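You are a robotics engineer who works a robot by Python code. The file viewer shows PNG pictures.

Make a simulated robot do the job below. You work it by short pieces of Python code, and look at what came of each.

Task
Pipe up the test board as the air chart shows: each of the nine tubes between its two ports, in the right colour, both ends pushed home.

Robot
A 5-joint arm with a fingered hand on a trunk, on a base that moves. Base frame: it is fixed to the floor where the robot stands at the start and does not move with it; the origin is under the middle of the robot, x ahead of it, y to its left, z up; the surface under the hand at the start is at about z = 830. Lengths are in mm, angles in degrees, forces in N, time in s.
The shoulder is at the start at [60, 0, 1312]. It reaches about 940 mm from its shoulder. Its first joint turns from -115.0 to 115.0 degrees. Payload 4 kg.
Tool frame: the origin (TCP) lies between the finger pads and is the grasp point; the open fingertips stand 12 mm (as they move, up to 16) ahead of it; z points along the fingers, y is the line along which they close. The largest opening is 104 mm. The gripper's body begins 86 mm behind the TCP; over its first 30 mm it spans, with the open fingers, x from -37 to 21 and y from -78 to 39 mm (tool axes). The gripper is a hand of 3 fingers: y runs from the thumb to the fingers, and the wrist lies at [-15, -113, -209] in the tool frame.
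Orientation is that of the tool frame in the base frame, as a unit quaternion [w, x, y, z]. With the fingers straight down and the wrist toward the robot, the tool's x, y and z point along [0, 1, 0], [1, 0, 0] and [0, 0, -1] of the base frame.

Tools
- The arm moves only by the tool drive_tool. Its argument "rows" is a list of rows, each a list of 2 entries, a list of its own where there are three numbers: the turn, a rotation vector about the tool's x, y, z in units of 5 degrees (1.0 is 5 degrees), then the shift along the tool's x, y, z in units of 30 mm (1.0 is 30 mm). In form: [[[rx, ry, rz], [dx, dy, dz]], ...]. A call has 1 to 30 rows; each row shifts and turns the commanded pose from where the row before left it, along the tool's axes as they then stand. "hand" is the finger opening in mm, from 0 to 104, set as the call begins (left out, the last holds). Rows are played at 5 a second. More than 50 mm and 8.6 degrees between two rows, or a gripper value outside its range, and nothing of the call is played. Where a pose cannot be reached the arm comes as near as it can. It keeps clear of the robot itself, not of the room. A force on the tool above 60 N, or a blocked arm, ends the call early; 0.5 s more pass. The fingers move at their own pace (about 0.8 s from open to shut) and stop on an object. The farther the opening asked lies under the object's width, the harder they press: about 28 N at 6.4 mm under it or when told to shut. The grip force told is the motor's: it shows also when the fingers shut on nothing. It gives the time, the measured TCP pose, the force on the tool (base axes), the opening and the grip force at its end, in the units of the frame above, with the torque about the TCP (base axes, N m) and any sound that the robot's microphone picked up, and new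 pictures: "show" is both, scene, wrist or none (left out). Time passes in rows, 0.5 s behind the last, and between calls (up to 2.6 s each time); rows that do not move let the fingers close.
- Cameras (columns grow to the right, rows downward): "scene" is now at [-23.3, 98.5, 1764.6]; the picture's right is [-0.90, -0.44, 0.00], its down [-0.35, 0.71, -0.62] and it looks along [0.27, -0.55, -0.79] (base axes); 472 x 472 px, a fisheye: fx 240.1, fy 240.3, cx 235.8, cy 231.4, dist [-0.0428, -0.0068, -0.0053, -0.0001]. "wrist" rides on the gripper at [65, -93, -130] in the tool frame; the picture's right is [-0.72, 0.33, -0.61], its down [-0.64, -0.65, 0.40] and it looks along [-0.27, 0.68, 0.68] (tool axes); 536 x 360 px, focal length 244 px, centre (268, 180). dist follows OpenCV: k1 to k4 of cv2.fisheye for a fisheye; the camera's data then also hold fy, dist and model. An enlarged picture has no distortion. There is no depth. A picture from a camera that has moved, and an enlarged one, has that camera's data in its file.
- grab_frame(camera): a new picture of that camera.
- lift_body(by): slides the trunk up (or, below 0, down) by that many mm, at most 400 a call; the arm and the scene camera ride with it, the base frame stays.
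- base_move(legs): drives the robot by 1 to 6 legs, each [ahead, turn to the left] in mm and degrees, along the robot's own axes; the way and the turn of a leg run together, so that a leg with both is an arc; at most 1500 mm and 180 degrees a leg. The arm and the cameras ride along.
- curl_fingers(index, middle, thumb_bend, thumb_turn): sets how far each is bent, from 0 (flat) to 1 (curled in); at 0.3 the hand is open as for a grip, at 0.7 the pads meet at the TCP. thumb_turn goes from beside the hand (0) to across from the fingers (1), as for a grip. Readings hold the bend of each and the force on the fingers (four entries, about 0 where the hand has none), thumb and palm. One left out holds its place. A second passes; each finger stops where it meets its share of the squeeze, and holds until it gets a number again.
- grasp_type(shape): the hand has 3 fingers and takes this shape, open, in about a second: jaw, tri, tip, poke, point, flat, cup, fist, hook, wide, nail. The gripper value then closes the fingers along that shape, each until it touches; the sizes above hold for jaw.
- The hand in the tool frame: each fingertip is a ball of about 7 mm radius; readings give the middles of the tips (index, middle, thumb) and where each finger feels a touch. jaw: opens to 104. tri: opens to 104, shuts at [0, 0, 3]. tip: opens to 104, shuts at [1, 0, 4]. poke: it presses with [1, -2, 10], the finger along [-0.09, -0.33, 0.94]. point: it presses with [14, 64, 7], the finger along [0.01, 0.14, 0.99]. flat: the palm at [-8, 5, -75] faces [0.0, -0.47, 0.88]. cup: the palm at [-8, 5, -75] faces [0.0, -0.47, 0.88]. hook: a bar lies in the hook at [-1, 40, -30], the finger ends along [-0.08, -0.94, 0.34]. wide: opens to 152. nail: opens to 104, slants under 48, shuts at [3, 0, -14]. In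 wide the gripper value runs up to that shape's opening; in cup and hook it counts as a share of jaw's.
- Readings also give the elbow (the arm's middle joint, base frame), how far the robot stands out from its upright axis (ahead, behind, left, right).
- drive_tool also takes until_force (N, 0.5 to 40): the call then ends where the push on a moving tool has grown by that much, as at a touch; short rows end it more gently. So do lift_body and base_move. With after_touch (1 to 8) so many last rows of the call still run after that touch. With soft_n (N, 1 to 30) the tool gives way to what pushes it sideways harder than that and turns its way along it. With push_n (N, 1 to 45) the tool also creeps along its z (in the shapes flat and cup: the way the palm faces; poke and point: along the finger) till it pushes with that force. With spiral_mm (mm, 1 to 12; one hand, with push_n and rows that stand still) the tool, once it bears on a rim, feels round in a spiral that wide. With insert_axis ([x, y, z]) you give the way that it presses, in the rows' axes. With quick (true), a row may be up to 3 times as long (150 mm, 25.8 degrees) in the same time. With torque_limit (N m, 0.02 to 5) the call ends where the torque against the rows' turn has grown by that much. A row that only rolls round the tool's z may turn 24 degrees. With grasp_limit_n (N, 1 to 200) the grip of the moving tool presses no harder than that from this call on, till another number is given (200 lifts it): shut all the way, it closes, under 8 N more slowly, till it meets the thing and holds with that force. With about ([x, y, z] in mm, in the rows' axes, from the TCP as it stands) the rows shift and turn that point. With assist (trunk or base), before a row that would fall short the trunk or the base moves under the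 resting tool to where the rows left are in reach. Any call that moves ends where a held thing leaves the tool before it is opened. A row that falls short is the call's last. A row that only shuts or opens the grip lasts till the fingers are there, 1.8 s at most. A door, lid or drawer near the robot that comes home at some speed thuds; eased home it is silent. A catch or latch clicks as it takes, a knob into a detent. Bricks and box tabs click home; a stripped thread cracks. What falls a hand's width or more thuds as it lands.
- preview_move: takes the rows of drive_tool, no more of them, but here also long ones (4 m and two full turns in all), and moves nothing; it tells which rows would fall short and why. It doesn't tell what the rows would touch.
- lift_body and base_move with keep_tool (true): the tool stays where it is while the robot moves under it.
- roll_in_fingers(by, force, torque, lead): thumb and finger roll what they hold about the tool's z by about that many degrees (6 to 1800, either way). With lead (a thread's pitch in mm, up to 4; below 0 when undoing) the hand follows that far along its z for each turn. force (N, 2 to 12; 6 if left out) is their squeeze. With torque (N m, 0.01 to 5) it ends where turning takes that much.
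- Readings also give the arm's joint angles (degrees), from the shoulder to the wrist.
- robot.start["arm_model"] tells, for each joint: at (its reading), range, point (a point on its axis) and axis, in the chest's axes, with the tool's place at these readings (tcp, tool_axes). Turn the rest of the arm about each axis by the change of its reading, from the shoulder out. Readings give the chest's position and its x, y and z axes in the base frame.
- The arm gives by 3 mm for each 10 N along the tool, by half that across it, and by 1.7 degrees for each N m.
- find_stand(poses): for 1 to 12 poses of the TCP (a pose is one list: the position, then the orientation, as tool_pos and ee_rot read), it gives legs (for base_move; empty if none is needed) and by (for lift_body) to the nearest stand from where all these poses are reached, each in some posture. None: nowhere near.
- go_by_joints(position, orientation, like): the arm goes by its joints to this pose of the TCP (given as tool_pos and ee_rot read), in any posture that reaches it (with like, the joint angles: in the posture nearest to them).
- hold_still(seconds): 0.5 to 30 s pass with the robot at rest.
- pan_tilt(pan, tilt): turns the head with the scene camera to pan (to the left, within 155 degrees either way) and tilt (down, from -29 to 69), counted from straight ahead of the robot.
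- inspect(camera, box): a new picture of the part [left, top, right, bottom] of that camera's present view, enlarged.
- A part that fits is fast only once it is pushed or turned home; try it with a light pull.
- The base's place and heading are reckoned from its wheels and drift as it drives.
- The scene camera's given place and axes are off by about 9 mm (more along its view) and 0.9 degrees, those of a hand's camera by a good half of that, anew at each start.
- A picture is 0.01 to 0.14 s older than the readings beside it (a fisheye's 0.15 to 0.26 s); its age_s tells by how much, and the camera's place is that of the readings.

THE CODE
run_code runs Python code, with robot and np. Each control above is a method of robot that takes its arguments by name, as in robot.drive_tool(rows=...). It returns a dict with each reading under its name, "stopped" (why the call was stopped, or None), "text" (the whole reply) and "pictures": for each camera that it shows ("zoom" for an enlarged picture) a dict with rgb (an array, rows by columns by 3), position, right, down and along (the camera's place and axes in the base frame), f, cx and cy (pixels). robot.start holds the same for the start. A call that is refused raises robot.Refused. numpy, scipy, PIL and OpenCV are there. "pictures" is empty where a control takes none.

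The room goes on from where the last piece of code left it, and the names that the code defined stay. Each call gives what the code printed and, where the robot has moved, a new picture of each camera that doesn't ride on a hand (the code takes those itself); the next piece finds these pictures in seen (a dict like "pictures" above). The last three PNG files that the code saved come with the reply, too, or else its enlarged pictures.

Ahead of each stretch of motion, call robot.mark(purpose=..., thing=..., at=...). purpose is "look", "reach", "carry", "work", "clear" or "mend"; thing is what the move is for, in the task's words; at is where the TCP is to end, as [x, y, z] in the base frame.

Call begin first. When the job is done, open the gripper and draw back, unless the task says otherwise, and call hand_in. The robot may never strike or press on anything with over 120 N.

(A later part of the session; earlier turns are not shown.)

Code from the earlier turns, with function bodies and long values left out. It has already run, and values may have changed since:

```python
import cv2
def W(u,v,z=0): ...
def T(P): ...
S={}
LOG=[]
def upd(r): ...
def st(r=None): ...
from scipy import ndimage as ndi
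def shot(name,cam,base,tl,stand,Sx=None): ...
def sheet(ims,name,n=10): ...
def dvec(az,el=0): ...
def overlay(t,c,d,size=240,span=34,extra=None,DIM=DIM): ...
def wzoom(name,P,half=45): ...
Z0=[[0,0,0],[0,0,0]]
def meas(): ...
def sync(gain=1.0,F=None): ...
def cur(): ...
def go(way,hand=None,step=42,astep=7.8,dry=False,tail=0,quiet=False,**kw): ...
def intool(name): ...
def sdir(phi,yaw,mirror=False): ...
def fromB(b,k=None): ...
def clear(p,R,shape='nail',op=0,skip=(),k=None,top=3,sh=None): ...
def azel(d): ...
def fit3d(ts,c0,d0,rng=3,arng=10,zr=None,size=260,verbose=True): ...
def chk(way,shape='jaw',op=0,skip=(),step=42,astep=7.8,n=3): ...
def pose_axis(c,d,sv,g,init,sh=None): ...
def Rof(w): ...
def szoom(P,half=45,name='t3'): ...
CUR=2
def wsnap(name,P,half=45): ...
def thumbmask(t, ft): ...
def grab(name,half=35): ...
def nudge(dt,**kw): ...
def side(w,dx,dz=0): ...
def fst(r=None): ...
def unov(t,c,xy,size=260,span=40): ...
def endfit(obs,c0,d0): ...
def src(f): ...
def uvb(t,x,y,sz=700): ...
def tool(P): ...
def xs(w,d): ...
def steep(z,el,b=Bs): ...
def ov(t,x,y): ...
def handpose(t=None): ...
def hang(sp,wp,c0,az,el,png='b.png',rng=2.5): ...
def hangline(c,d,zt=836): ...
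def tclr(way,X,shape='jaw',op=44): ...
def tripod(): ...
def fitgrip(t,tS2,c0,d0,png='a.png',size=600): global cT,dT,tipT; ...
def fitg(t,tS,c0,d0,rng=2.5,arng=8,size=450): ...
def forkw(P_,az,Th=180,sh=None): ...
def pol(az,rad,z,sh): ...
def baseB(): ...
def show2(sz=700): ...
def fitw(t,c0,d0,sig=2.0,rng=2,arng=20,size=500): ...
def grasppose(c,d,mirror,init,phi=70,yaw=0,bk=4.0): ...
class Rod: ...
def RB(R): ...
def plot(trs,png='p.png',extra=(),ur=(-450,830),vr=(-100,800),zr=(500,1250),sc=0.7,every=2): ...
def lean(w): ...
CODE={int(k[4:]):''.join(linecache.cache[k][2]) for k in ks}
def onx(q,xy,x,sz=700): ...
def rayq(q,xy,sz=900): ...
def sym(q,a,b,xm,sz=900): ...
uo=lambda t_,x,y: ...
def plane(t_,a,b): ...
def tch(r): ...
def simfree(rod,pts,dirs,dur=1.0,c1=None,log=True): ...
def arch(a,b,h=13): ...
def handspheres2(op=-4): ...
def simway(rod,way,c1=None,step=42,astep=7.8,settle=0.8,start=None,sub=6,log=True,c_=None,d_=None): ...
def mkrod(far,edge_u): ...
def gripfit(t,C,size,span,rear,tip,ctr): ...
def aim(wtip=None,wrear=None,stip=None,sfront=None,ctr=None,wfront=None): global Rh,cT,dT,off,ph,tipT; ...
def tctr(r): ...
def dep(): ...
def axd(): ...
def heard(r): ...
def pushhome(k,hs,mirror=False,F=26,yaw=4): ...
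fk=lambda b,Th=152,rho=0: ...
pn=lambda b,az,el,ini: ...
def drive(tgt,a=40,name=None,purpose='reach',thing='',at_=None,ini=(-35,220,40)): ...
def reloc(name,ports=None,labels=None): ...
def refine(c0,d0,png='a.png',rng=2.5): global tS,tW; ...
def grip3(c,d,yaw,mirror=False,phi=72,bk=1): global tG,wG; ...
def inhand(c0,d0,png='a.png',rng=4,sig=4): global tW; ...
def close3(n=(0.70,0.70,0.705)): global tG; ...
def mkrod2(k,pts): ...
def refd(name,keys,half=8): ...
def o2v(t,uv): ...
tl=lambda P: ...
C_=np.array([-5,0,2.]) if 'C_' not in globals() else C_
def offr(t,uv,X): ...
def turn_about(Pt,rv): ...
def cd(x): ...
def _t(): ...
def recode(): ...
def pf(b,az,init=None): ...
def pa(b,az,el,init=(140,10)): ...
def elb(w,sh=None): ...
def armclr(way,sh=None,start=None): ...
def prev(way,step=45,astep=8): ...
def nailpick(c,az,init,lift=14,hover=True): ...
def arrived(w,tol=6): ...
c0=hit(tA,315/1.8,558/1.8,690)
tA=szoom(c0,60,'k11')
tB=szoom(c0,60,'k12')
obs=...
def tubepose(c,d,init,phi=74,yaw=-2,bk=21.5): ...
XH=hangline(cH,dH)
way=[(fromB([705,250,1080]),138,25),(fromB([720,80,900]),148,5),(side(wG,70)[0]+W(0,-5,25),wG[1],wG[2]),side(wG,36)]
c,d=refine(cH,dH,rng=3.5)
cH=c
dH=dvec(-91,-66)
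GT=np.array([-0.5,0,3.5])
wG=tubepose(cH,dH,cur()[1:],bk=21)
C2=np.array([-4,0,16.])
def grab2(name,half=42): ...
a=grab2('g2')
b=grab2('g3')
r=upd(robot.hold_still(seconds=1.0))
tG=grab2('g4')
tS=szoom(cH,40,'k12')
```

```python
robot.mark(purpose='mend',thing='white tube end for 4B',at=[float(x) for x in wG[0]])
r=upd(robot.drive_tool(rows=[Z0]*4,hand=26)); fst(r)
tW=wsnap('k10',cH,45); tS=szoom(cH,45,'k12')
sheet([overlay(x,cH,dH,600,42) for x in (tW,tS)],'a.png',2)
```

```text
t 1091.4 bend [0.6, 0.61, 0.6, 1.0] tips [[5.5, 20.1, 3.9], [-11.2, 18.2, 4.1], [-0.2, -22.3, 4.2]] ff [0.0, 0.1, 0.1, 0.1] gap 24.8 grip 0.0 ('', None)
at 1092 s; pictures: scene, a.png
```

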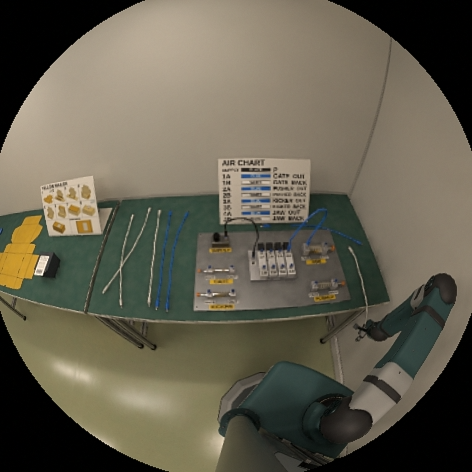

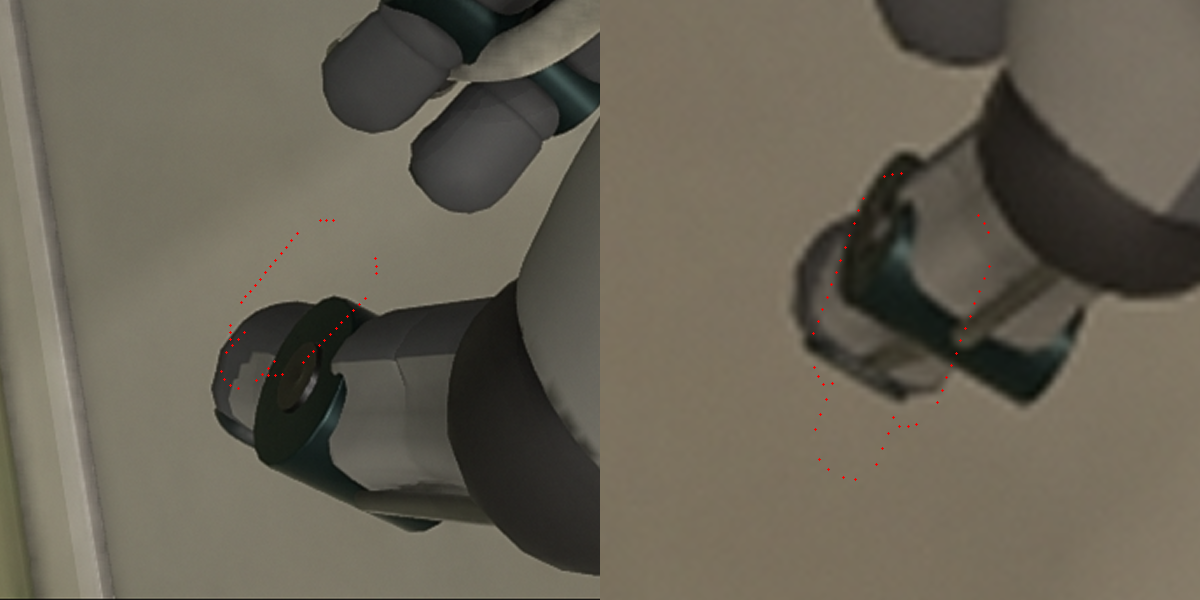

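```python
r=upd(robot.curl_fingers(middle=0.88)); fst(r)
r=upd(robot.hold_still(seconds=0.5))
tW=wsnap('k10',cH,45); tS=szoom(cH,45,'k12')
sheet([overlay(x,cH,dH,600,42) for x in (tW,tS)],'a.png',2)
```

```text
t 1093.3 bend [0.61, 0.85, 0.6, 1.0] tips [[5.8, 17.9, 3.5], [-10.2, -15.6, -27.3], [0.4, -21.4, 2.5]] ff [0.1, 0.0, 0.0, 0.1] gap 25.4 grip 0.0 ('', None)
at 1094 s; pictures: scene, a.png
```

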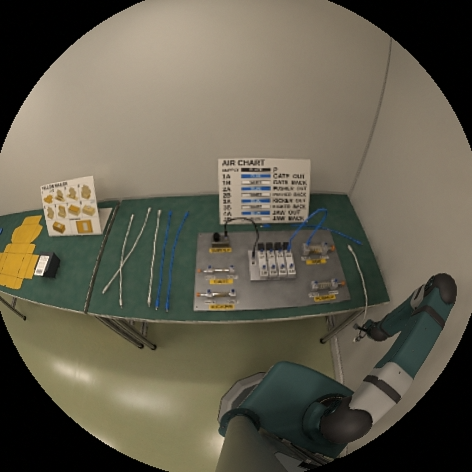

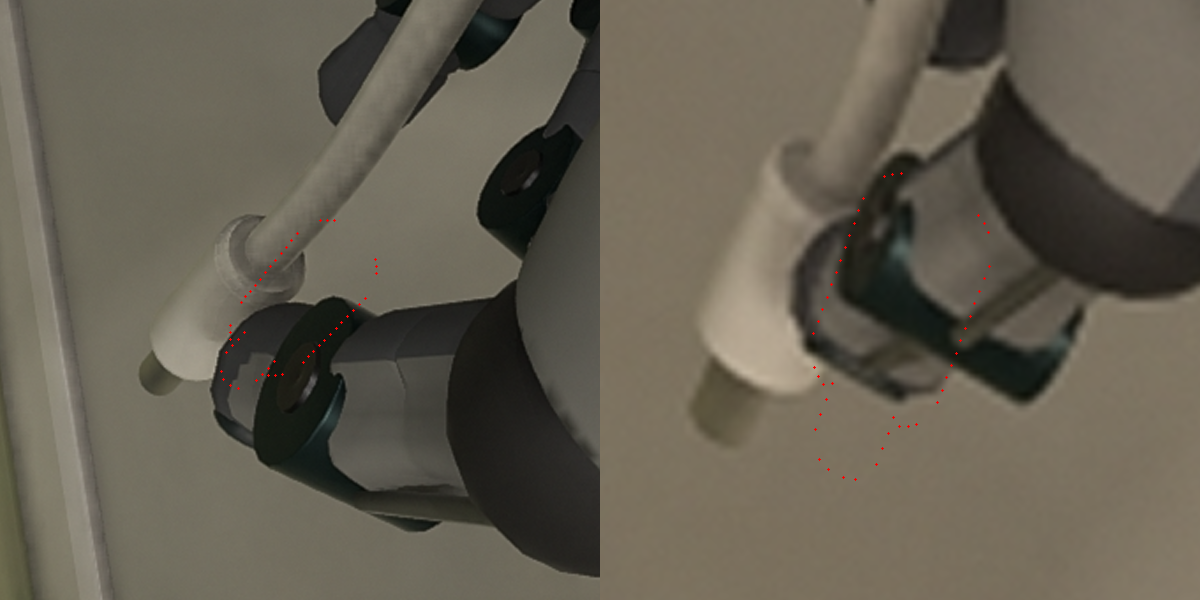

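```python
recode()
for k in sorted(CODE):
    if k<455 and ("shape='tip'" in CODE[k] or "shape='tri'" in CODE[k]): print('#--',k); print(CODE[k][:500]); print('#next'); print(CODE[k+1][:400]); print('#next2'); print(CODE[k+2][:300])
obs=[(tW,unov(tW,cH,(157,378),600,42),26,.5),(tW,unov(tW,cH,(261,257),600,42),-12.7,.5),(tS,unov(tS,cH,(122,424),600,42),26,.7),(tS,unov(tS,cH,(228,182),600,42),-12.7,1.0)]
c,d=endfit(obs,cH,dH); c2,d2,sc,im=fitw(tW,c,d,sig=2,rng=1.5,arng=4); print(T(c2-c).round(1),azel(d2),sc,tool(c2).round(1),tool(c2-21*d2).round(1),(meas()[1].T@d2).round(2)); sheet([im],'a.png',1)
```

```text
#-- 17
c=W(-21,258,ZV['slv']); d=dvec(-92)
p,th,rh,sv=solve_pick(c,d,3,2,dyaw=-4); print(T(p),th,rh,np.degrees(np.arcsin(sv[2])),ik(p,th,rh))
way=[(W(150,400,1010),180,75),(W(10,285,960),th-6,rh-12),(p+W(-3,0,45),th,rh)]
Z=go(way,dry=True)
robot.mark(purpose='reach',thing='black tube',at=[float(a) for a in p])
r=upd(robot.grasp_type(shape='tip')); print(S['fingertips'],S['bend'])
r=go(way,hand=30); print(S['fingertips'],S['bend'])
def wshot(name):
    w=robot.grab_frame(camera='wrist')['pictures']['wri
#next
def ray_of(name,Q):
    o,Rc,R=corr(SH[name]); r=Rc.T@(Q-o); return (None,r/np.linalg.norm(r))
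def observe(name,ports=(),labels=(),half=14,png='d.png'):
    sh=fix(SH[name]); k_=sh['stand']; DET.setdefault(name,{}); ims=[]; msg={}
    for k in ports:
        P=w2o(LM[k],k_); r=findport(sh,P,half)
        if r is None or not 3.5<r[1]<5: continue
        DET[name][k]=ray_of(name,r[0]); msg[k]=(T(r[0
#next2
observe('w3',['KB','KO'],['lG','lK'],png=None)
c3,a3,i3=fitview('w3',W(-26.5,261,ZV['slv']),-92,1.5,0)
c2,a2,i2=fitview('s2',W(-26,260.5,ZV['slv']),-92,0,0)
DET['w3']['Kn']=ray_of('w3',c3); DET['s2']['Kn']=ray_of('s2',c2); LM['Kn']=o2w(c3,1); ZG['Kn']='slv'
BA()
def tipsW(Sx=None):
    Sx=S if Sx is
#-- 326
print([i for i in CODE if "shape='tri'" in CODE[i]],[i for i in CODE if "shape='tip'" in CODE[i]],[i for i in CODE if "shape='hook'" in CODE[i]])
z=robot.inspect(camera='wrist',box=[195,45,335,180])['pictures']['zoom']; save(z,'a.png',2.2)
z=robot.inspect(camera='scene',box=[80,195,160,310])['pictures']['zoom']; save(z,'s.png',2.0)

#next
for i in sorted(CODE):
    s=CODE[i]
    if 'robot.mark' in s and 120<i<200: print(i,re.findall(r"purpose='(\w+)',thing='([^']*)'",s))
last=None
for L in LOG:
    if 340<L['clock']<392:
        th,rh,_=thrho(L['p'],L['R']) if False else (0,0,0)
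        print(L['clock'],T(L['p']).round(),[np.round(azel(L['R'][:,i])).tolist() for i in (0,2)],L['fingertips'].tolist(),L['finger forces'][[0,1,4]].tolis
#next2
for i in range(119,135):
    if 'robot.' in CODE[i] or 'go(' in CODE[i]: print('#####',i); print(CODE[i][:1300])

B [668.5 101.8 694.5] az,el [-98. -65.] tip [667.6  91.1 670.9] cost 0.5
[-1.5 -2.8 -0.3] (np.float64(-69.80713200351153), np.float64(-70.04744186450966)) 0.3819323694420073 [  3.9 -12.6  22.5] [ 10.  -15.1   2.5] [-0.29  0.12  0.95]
at 1094 s; pictures: a.png
```

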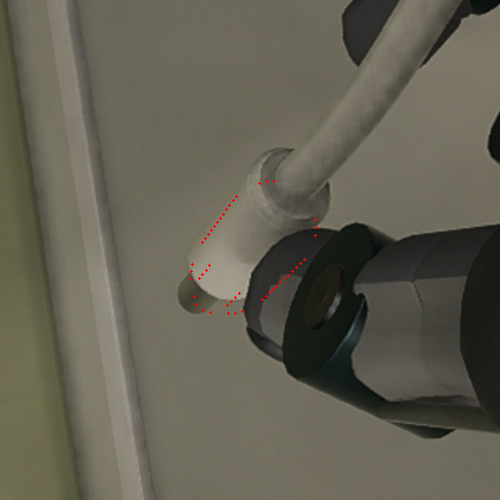

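```python
cH=c; dH=dvec(-96,-65)
GG=np.array([-0.7,0,3.8])
wG=grasppose(cH,dH,False,cur()[1:],phi=74,yaw=-3,bk=0.5); print(np.round(wG[1:]),((wG[0]-S['p'])@meas()[1]).round(1))
w0=cur()
r=go([(w0[0]+meas()[1]@[2,-9,2],w0[1],w0[2]),wG],step=10,hand=30,quiet=True); fst(r)
tW=wsnap('k10',cH,40); tS=szoom(cH,40,'k12'); print(tool(cH).round(1))
sheet([overlay(x,cH,dH,600,36) for x in (tW,tS)],'a.png',2)
```

```text
[158.  -4.] [ 5.3 -9.8 18.1]
t 1095.2 bend [0.58, 0.59, 0.59, 1.0] tips [[6.3, 22.0, 3.2], [-11.3, 21.6, 4.0], [-0.3, -22.8, 3.0]] ff [0.0, 0.0, 0.0, 0.0] gap 28.9 grip 0.0 ('', None)
[-1.4 -0.8  4. ]
at 1095 s; pictures: scene, a.png
```

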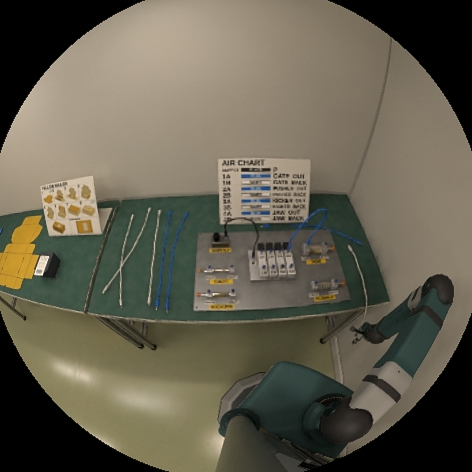

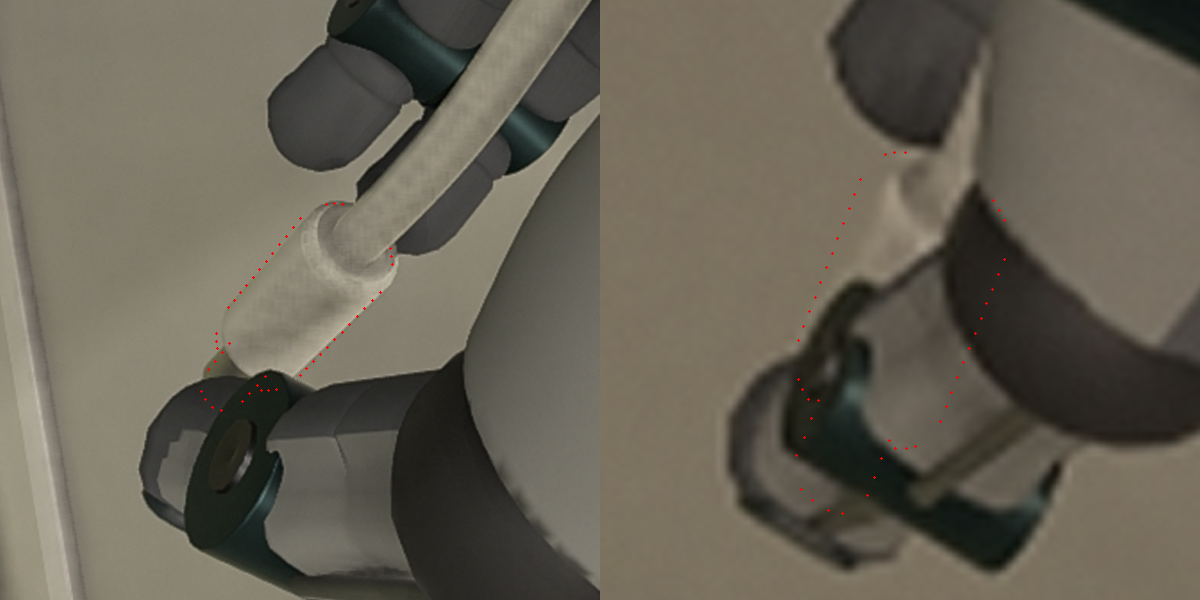

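```python
t=grab('g2',40); p,R=meas()
ct,dt=tool(cH),R.T@dH; a=(ct-t['position']); a/=np.linalg.norm(a)
res=[]
for s in (0,4,8,12):
    cc,dd,sc,im=fitw(t,ct+a*s,dt,sig=0.5,rng=1,arng=4,size=400); res.append(im); print(s,cc.round(1),dd.round(2),'%.3f'%sc)
    res.append(overlay(tS,p+R@cc,R@dd,400,36))
sheet(res[0::2]+res[1::2],'a.png',4)
```

```text
0 [-1.3  1.   2.8] [-0.24 -0.06  0.97] 0.522
4 [-3.   3.2  5.6] [-0.23 -0.1   0.97] 0.509
8 [-4.7  5.4  8.5] [-0.22 -0.12  0.97] 0.514
12 [-6.4  7.5 11.5] [-0.2  -0.14  0.97] 0.524
at 1095 s; pictures: a.png
```

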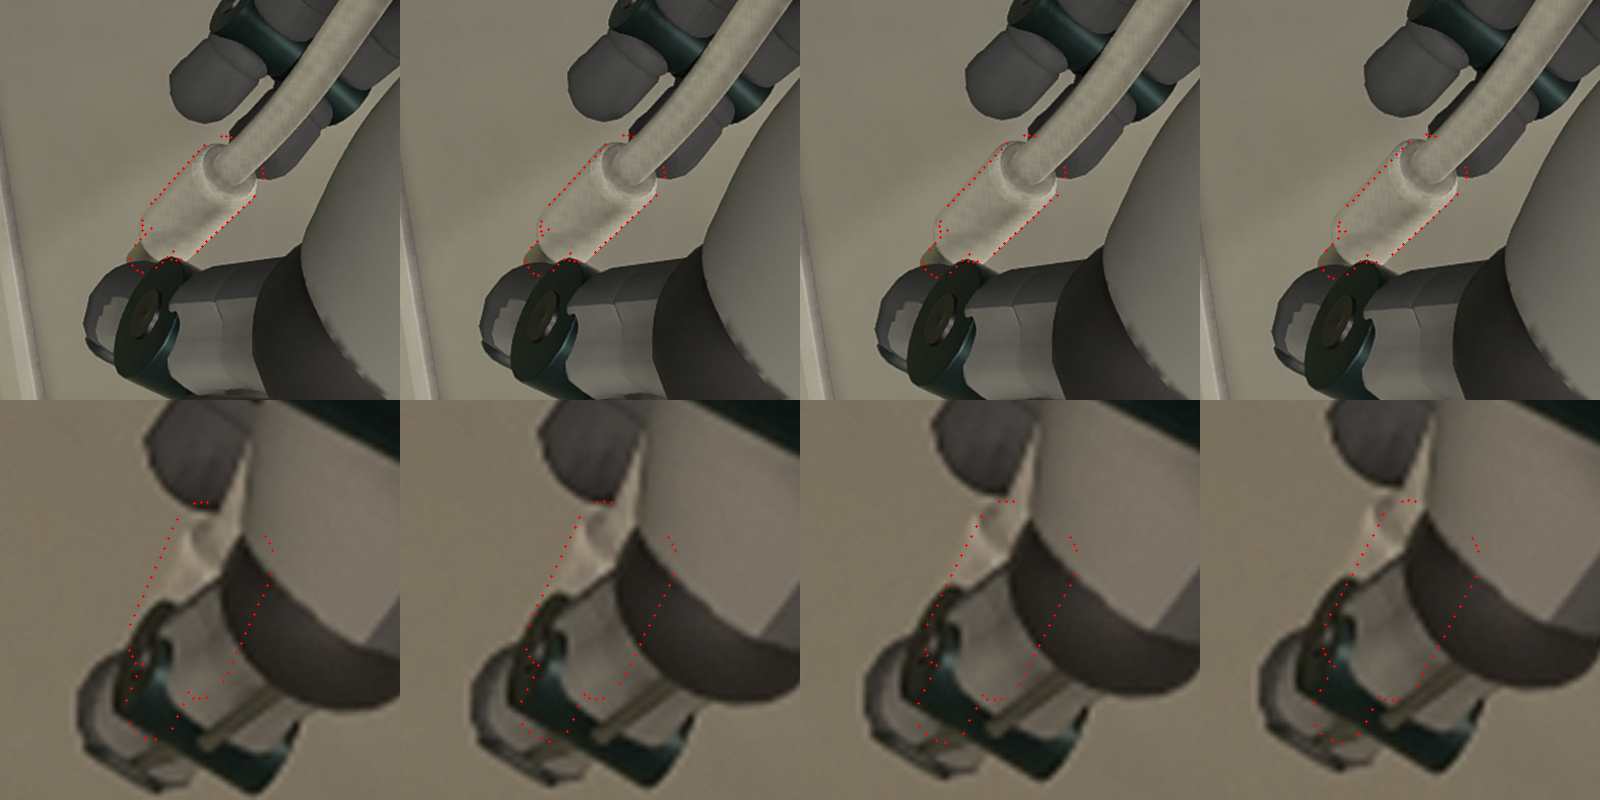

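```python
r=nudge([-2.4,1.5,4.0],quiet=True)
r=upd(robot.curl_fingers(index=0.69,middle=0.712,thumb_bend=0.62)); fst(r)
t=grab('g2',40); tS=szoom(cH,40,'k12'); p,R=meas(); cV=np.array([-0.7,1.7,4.3]); dV=sdir(75,-3)
sheet([overlay(t,cV,dV,600,30),overlay(tS,p+R@cV,R@dV,600,30,extra=[(p+R@x,6.5) for x in S['fingertips']])],'a.png',2)
```

```text
t 1096.9 bend [0.69, 0.71, 0.63, 1.0] tips [[5.5, 8.2, 4.2], [-10.5, 5.0, 2.0], [1.8, -17.7, 3.1]] ff [0.1, 0.0, 0.0, 0.0] gap 12.1 grip 0.1 ('', None)
at 1097 s; pictures: scene, a.png
```

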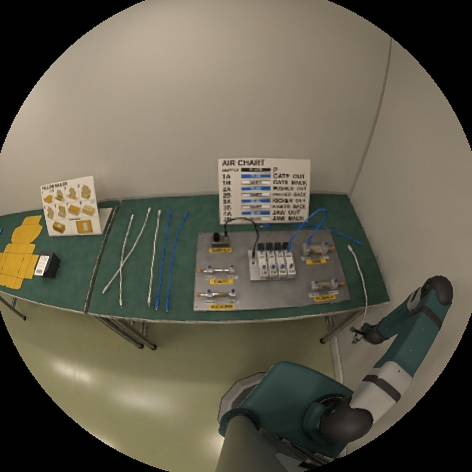

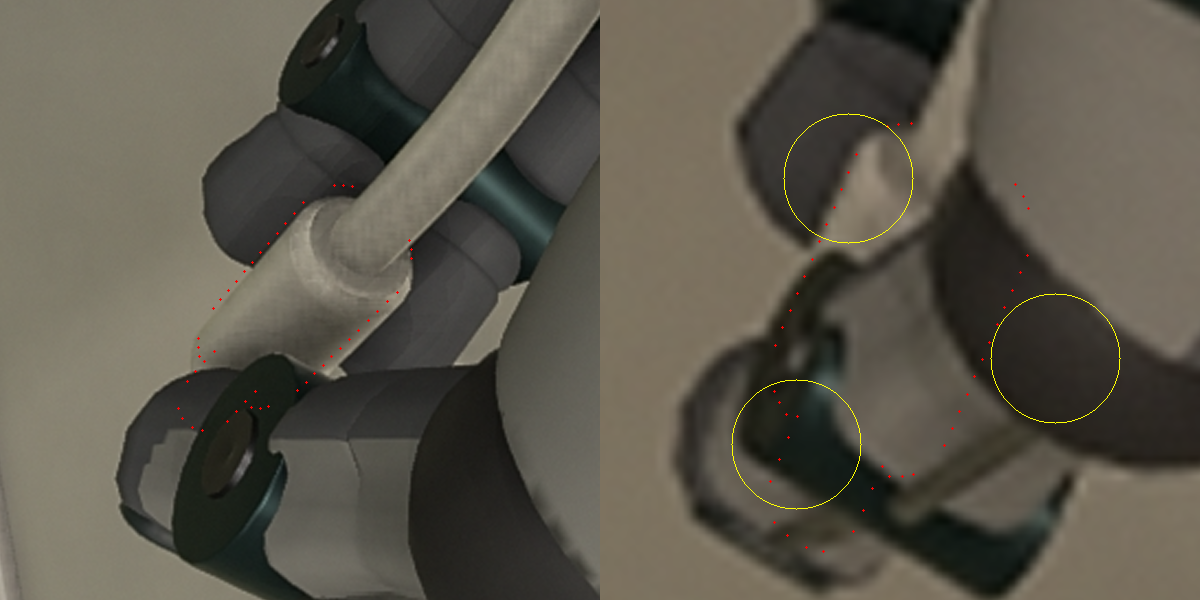

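```python
r=upd(robot.curl_fingers(thumb_bend=0.70)); tch(r); a=grab('g2',32)
for i in range(2): r=upd(robot.hold_still(seconds=1.0)); tch(r)
tG=grab('g3',32); sheet([overlay(x,C_,None,600,30) for x in (a,tG)],'a.png',2)
```

```text
t 1098.1 bend [0.69, 0.71, 0.68, 1.0] tips [[6.2, 8.8, 4.5], [-11.7, 3.8, 1.8], [0.3, -9.2, 2.9]] ff [11.1, 9.3, 9.8, 0.1] gap 5.0 grip 15.3 ([[4.9, 5.9, 2.7], [-5.6, 2.1, 6.3], [-0.1, -4.3, 2.6]], None)
   axis pts [[2.9, 1.5, -0.1], [-1.2, 0.9, 9.5], [-0.6, 1.3, 2.3]]
t 1099.1 bend [0.75, 0.7, 0.65, 1.0] tips [[5.4, -4.0, -2.6], [-10.5, 7.9, 4.1], [-3.7, -11.8, 2.3]] ff [9.5, 8.7, 1.2, 0.0] gap 0.0 grip 10.0 ([[0.9, -1.9, 1.0], [-9.1, 4.0, 3.0], [-3.3, -6.7, 1.5]], None)
   axis pts [[-3.2, 0.0, 4.3], [-7.3, -1.1, 1.6], [-2.9, -1.2, 0.6]]
t 1100.3 bend [0.72, 0.71, 0.66, 1.0] tips [[4.8, 3.6, 0.8], [-10.2, 3.0, 2.4], [0.9, -13.4, 2.5]] ff [0.0, 5.8, 5.6, 0.0] gap 1.3 grip 5.5 ([None, [-8.9, -0.2, 4.8], [-1.3, -8.7, 3.3]], None)
at 1100 s; pictures: scene, a.png
```

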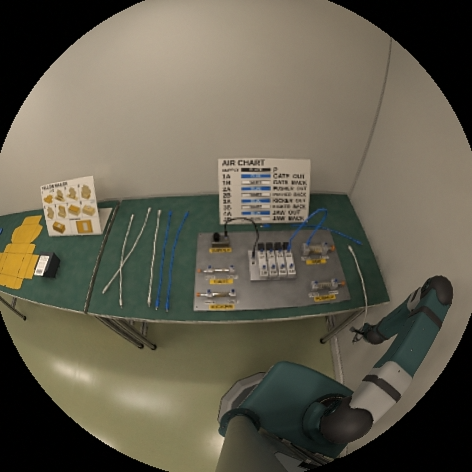

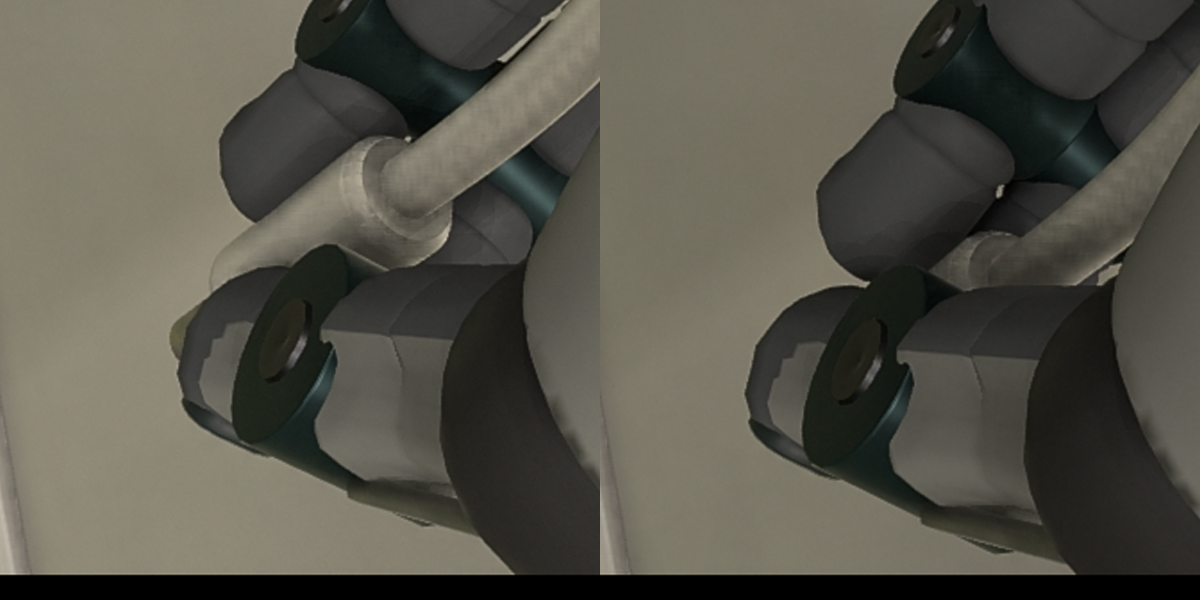

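```python
for k in range(336,345):
    L_=[l.strip()[:170] for l in CODE[k].split('\n') if 'curl_fingers' in l or 'grasp_limit' in l or 'hand=' in l]
    if L_: print(k,L_)
last=None
for L in LOG:
    if 'bend' not in L: continue
    ff=L['finger forces'][[0,1,4]]
    if 770<L['clock']<960 and (ff.max()>0.5 or 0.66<L['bend'][0]<0.73):
        key=(tuple(L['bend'][:3].tolist()),tuple(np.round(ff/1.5)))
        if key!=last: print(L['clock'],L['bend'][:3].tolist(),L['fingertips'].tolist(),ff.tolist(),L['grip_force'])
        last=key
```

```text
337 ['r=go(way,hand=44,step=45)']
338 ['r=go([wG],step=20,hand=30)', 'r=upd(robot.curl_fingers(index=0.685,middle=0.695,thumb_bend=0.63)); fst(r)']
341 ['r=upd(robot.curl_fingers(thumb_bend=0.705)); fst(r)']
342 ['r=upd(robot.curl_fingers(index=0.71)); tch(r)']
773.5 [0.71, 0.93, 0.5] [[2.6, 20.1, -14.1], [-8.5, -4.2, -46.7], [1.7, -21.0, -15.2]] [0.0, 0.0, 0.1] 0.1
777.9 [0.72, 0.93, 0.5] [[3.2, 18.9, -13.7], [-8.5, -4.2, -46.7], [1.7, -19.1, -15.4]] [2.5, 0.0, 0.1] 0.2
779.4 [0.75, 0.96, 0.5] [[4.2, 8.6, -14.0], [-9.5, -4.0, -52.2], [2.2, -12.3, -15.4]] [7.1, 0.0, 4.9] 6.6
780.2 [0.75, 1.0, 0.5] [[2.8, 9.3, -13.4], [-8.4, -3.5, -58.8], [2.5, -13.4, -15.0]] [5.8, 0.0, 5.8] 7.4
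802.3 [0.68, 0.69, 0.63] [[5.4, 8.4, 3.8], [-10.6, 9.0, 4.2], [1.0, -16.5, 2.7]] [0.0, 0.0, 0.1] 0.1
803.4 [0.67, 0.67, 0.7] [[5.9, 10.4, 4.2], [-10.9, 10.4, 5.5], [1.4, -7.1, 3.1]] [3.0, 6.2, 6.2] 7.3
805.0 [0.68, 0.69, 0.68] [[5.9, 10.4, 4.2], [-12.2, 8.9, 4.4], [-2.0, -8.9, 1.9]] [0.1, 4.5, 4.7] 5.1
806.6 [0.71, 0.69, 0.7] [[5.8, 2.8, 1.8], [-10.7, 9.2, 4.7], [-2.3, -11.0, 4.0]] [4.8, 6.3, 7.4] 8.7
809.1 [0.72, 0.69, 0.7] [[5.8, 2.8, 1.8], [-10.5, 8.6, 2.6], [-2.3, -11.0, 4.0]] [4.1, 6.4, 7.4] 8.9
816.4 [0.65, 0.66, 0.69] [[6.5, 11.4, 5.2], [-10.4, 10.0, 5.4], [0.2, -7.6, 1.5]] [0.4, 4.2, 4.7] 4.3
818.9 [0.7, 0.7, 0.7] [[7.1, 7.8, 3.2], [-10.9, 7.4, 3.6], [-0.8, -8.2, 3.0]] [2.3, 3.6, 4.7] 4.8
819.9 [0.7, 0.7, 0.7] [[7.1, 7.8, 3.2], [-10.9, 7.4, 3.6], [-0.8, -8.2, 3.0]] [2.2, 3.5, 4.8] 4.9
820.9 [0.7, 0.7, 0.7] [[7.1, 7.8, 3.2], [-10.9, 7.4, 3.6], [-0.8, -8.2, 3.0]] [2.4, 3.7, 4.7] 5.2
828.2 [0.7, 0.7, 0.7] [[6.7, 8.3, 3.0], [-10.9, 7.4, 3.6], [-1.3, -9.9, 2.8]] [2.7, 4.1, 5.0] 6.1
830.2 [0.7, 0.7, 0.7] [[6.7, 8.3, 3.0], [-10.9, 7.4, 3.6], [-1.0, -8.5, 3.8]] [3.6, 4.4, 5.5] 7.1
839.3 [0.69, 0.7, 0.7] [[7.2, 8.4, 3.6], [-10.5, 8.1, 2.9], [0.8, -10.2, 3.9]] [3.8, 5.3, 6.4] 7.8
840.6 [0.69, 0.7, 0.7] [[7.2, 8.4, 3.6], [-10.5, 8.1, 2.9], [0.8, -10.2, 3.9]] [3.6, 5.4, 6.4] 7.8
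842.6 [0.69, 0.7, 0.7] [[7.2, 8.4, 3.6], [-10.5, 8.1, 2.9], [0.8, -10.2, 3.9]] [3.8, 4.8, 6.7] 7.7
843.9 [0.69, 0.7, 0.7] [[7.2, 8.4, 3.6], [-10.5, 8.1, 2.9], [0.8, -10.2, 3.9]] [3.9, 5.3, 7.1] 8.0
846.9 [0.67, 0.72, 0.7] [[5.9, 8.0, 5.5], [-11.4, -1.2, 3.0], [1.7, -7.8, 4.2]] [1.3, 0.1, 1.4] 5.6
849.1 [0.67, 0.72, 0.7] [[5.9, 6.4, 5.0], [-10.6, -2.3, 3.1], [1.0, -8.3, 3.7]] [9.9, 0.0, 10.0] 5.1
850.2 [0.67, 0.72, 0.7] [[5.9, 6.4, 5.0], [-10.6, -2.3, 3.1], [1.0, -8.3, 3.7]] [3.1, 0.0, 2.9] 4.9
852.2 [0.67, 0.73, 0.7] [[5.9, 6.4, 5.0], [-10.6, -2.7, 3.1], [1.2, -6.5, 4.4]] [0.1, 0.0, 0.0] 16.8
853.7 [0.7, 0.73, 0.7] [[7.2, 4.5, 3.6], [-11.2, -5.2, 1.7], [-0.9, -4.6, 3.0]] [0.0, 0.1, 0.0] 27.8
865.1 [0.31, 0.3, 0.34] [[6.7, 55.6, 2.8], [-10.2, 59.5, 3.5], [0.8, -59.5, 1.5]] [0.0, 1.6, 0.0] 0.1
867.0 [0.31, 0.3, 0.34] [[6.7, 55.6, 2.8], [-11.2, 60.3, 4.5], [0.8, -59.5, 1.5]] [0.0, 2.3, 0.0] 0.1
888.6 [0.7, 0.93, 0.5] [[2.2, 22.6, -12.4], [-8.2, -3.4, -47.0], [1.9, -22.6, -15.1]] [0.0, 0.1, 0.1] 0.0
889.8 [0.71, 0.93, 0.5] [[2.5, 19.2, -13.0], [-9.0, -3.6, -48.5], [1.5, -19.8, -15.2]] [0.0, 0.0, 0.0] 0.1
891.9 [0.75, 0.99, 0.5] [[4.0, 9.1, -14.1], [-8.6, -3.9, -56.8], [3.2, -12.7, -14.8]] [6.0, 0.0, 5.9] 7.2
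894.5 [0.75, 1.0, 0.5] [[4.0, 9.1, -14.1], [-8.8, -3.0, -58.4], [3.2, -12.7, -14.8]] [6.4, 0.1, 6.3] 6.9
914.4 [0.69, 0.7, 0.63] [[5.8, 7.9, 4.2], [-11.0, 7.0, 3.5], [0.0, -16.8, 3.5]] [0.0, 0.0, 0.0] 0.0
915.5 [0.69, 0.7, 0.7] [[5.8, 7.9, 4.2], [-11.0, 7.0, 3.5], [1.1, -8.6, 3.1]] [0.0, 0.1, 0.1] 0.0
922.2 [0.7, 0.7, 0.63] [[6.5, 6.5, 3.5], [-11.2, 6.7, 4.0], [0.5, -18.5, 2.9]] [0.0, 0.0, 0.1] 0.1
923.1 [0.7, 0.7, 0.7] [[6.5, 6.5, 3.5], [-11.2, 6.7, 4.0], [0.7, -9.1, 2.7]] [0.1, 0.0, 0.0] 0.1
928.4 [0.7, 0.7, 0.63] [[6.3, 7.3, 3.3], [-11.6, 7.3, 3.8], [-0.6, -16.8, 2.5]] [0.0, 0.0, 0.0] 0.1
929.7 [0.71, 0.7, 0.68] [[5.2, 4.4, 3.1], [-12.1, 5.4, 2.8], [1.0, -10.5, 3.1]] [0.1, 7.0, 7.0] 7.5
931.2 [0.69, 0.72, 0.66] [[6.6, 8.0, 3.8], [-11.2, 0.7, 0.7], [-4.8, -8.8, 0.3]] [1.7, 0.0, 0.0] 0.8
936.0 [0.68, 0.68, 0.66] [[6.3, 10.0, 3.8], [-10.7, 9.3, 4.0], [0.7, -14.3, 3.4]] [0.1, 0.1, 0.1] 0.7
937.2 [0.7, 0.7, 0.68] [[6.2, 6.5, 3.9], [-10.8, 7.9, 3.9], [-0.3, -13.8, 3.5]] [0.0, 0.9, 0.8] 1.1
939.3 [0.69, 0.69, 0.7] [[6.2, 6.5, 4.1], [-11.3, 8.3, 4.3], [-2.0, -11.9, 3.0]] [0.5, 2.4, 2.8] 2.8
942.0 [0.7, 0.69, 0.69] [[6.2, 6.5, 4.1], [-11.2, 8.6, 4.1], [-0.1, -11.2, 2.7]] [1.2, 4.8, 5.5] 5.6
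943.1 [0.69, 0.66, 0.7] [[4.7, 8.9, 3.2], [-10.6, 12.2, 3.5], [-1.9, -8.5, 3.8]] [2.5, 2.0, 3.1] 3.3
950.0 [0.71, 0.65, 0.7] [[6.4, 4.6, 3.3], [-11.0, 13.8, 3.1], [-0.8, -7.4, 2.8]] [1.3, 1.0, 2.4] 2.6
954.0 [0.71, 0.66, 0.68] [[6.2, 6.0, 3.4], [-11.0, 13.8, 3.1], [-1.2, -9.1, 3.1]] [0.5, 0.5, 0.2] 0.8
956.0 [0.71, 0.65, 0.69] [[5.8, 3.2, 2.1], [-12.2, 15.6, 0.6], [-1.2, -9.1, 3.1]] [0.0, 0.0, 0.7] 0.2
957.4 [0.71, 0.68, 0.7] [[5.5, 5.3, 2.7], [-12.6, 8.8, 5.2], [1.0, -5.9, 3.5]] [0.0, 3.3, 4.2] 3.7
958.7 [0.71, 0.69, 0.7] [[6.3, 4.9, 1.1], [-11.2, 8.4, 5.0], [-0.7, -7.8, 3.3]] [0.0, 0.0, 0.1] 0.0
at 1100 s; pictures: none, as the robot has not moved
```

```python
r=upd(robot.curl_fingers(index=0.68,middle=0.59,thumb_bend=0.685)); fst(r)
t=grab('g2',40); cV=np.array([-3.8,2.3,4.]); dV=sdir(75,-3)
sheet([overlay(t,cV,dV,600,30)],'a.png',1)
```

```text
t 1101.4 bend [0.69, 0.59, 0.68, 1.0] tips [[5.6, 9.7, 3.5], [-9.5, 20.6, 5.0], [1.1, -12.0, 3.6]] ff [0.0, 0.0, 0.1, 0.1] gap 5.9 grip 0.1 ('', None)
at 1102 s; pictures: scene, a.png
```

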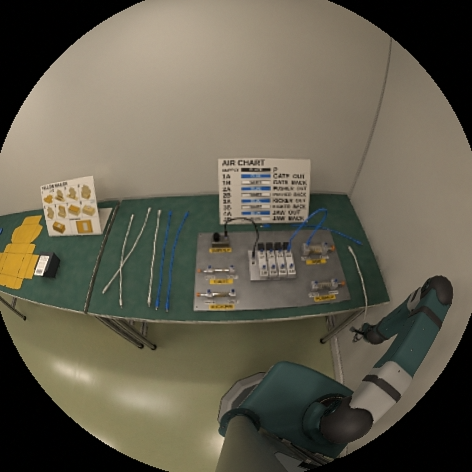

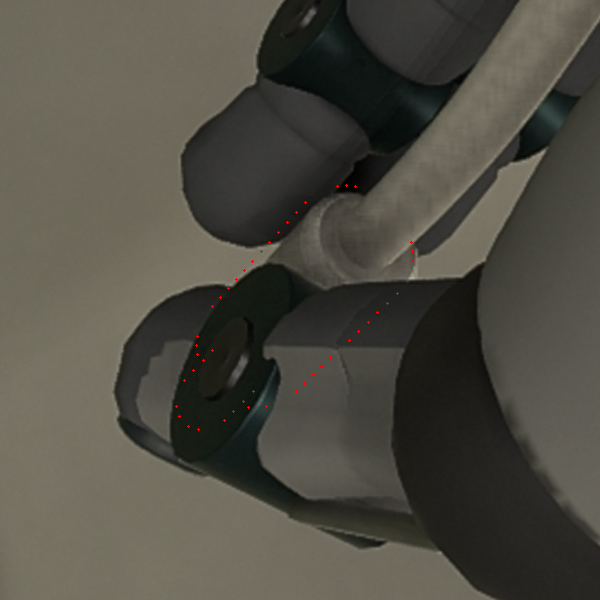

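```python
r=upd(robot.curl_fingers(index=0.70,middle=0.69,thumb_bend=0.705)); tch(r); a=grab('g2',32)
for i in range(2): r=upd(robot.hold_still(seconds=1.0)); tch(r)
tG=grab('g3',32); sheet([overlay(x,C_,None,600,30) for x in (a,tG)],'a.png',2)
```

```text
t 1102.9 bend [0.7, 0.69, 0.7, 1.0] tips [[5.3, 7.1, 4.2], [-12.2, 7.9, 4.6], [1.9, -9.0, 3.0]] ff [0.1, 7.4, 7.4, 0.0] gap 1.6 grip 7.1 ([None, [-9.9, 3.9, 4.9], [-1.9, -5.1, 2.6]], None)
t 1104.9 bend [0.7, 0.68, 0.7, 1.0] tips [[5.3, 7.1, 4.2], [-12.8, 9.2, 4.0], [1.2, -7.7, 3.4]] ff [0.0, 7.8, 8.0, 0.0] gap 0.3 grip 7.5 ([None, [-11.5, 5.5, 3.9], [-1.7, -3.7, 3.0]], None)
t 1106.1 bend [0.7, 0.68, 0.7, 1.0] tips [[5.3, 7.1, 4.2], [-13.3, 7.5, 4.5], [2.1, -5.8, 3.2]] ff [0.0, 7.4, 7.9, 0.1] gap 0.3 grip 7.6 ([None, [-10.6, 4.3, 3.7], [-2.0, -3.8, 2.9]], None)
at 1107 s; pictures: scene, a.png
```

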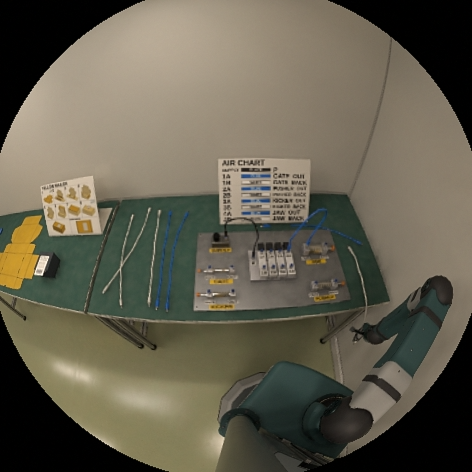

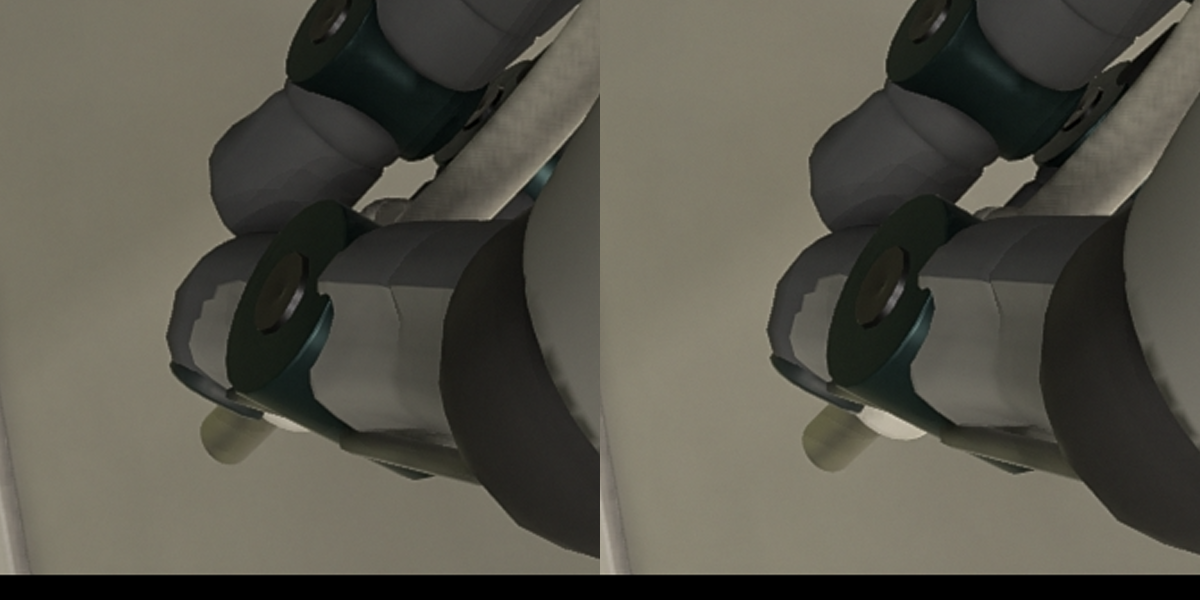

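```python
def thumbin(t0=0.668,dt=0.009,F=3.3,tmax=0.715):
    t_=t0
    while True:
        r=upd(robot.curl_fingers(thumb_bend=t_)); print('thumb %.3f'%t_,end=' '); fst(r); f=S['finger forces'][4]
        if f>=F or t_>=tmax: break
        t_+=dt*(1.6 if f<0.4 else 1 if f<2 else 0.6)
    return r,t_
r=upd(robot.curl_fingers(index=0.688,middle=0.70,thumb_bend=0.61)); fst(r)
a=grab('g2',32); cV=np.array([-1.2,0.5,4.]); dV=sdir(75,-3)
r,tb=thumbin(); b=grab('g3',32)
r=upd(robot.hold_still(seconds=1.0)); tch(r); tG=grab('g4',32)
sheet([overlay(a,cV,dV,500,30)]+[overlay(x,C_,None,500,30) for x in (b,tG)],'a.png',3)
```

```text
t 1111.2 bend [0.69, 0.7, 0.61, 1.0] tips [[5.9, 8.8, 2.9], [-11.3, 6.7, 4.9], [0.2, -19.1, 2.8]] ff [0.0, 0.0, 0.0, 0.1] gap 14.9 grip 0.0 ('', None)
thumb 0.668 t 1113.0 bend [0.68, 0.7, 0.66, 1.0] tips [[5.6, 9.8, 4.0], [-11.0, 7.2, 4.4], [-0.5, -12.8, 3.6]] ff [0.6, 0.3, 0.9, 0.0] gap 8.3 grip 0.6 ([[3.0, 5.1, 3.0], [-6.4, 4.5, 4.1], [-0.2, -6.1, 3.2]], None)
thumb 0.677 t 1114.3 bend [0.68, 0.7, 0.64, 1.0] tips [[4.2, 8.0, 4.0], [-12.4, 5.6, 2.9], [-0.5, -14.9, 2.9]] ff [1.0, 0.0, 1.0, 0.1] gap 8.2 grip 1.5 ([[1.5, 2.9, 2.4], None, [-1.4, -7.7, 3.0]], None)
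thumb 0.686 t 1115.7 bend [0.69, 0.69, 0.7, 1.0] tips [[5.5, 8.5, 3.8], [-10.0, 8.2, 3.9], [-0.2, -12.1, 4.4]] ff [5.3, 0.5, 5.0, 0.0] gap 6.2 grip 5.4 ([[3.0, 3.4, 4.1], [-5.1, 3.0, 4.5], [-0.7, -7.1, 4.7]], None)
t 1117.5 bend [0.65, 0.7, 0.7, 1.0] tips [[3.8, 13.6, 5.1], [-12.0, 5.8, 3.8], [1.9, -10.8, 5.2]] ff [2.0, 0.4, 2.1, 0.1] gap 8.1 grip 2.3 ([[0.9, 7.9, 5.0], [-6.3, 4.3, 7.2], [-0.3, -2.9, 4.0]], None)
   axis pts [[-1.6, 2.9, 4.9], [-1.6, 3.1, 10.0], [-1.8, 2.4, 3.2]]
at 1118 s; pictures: scene, a.png
```

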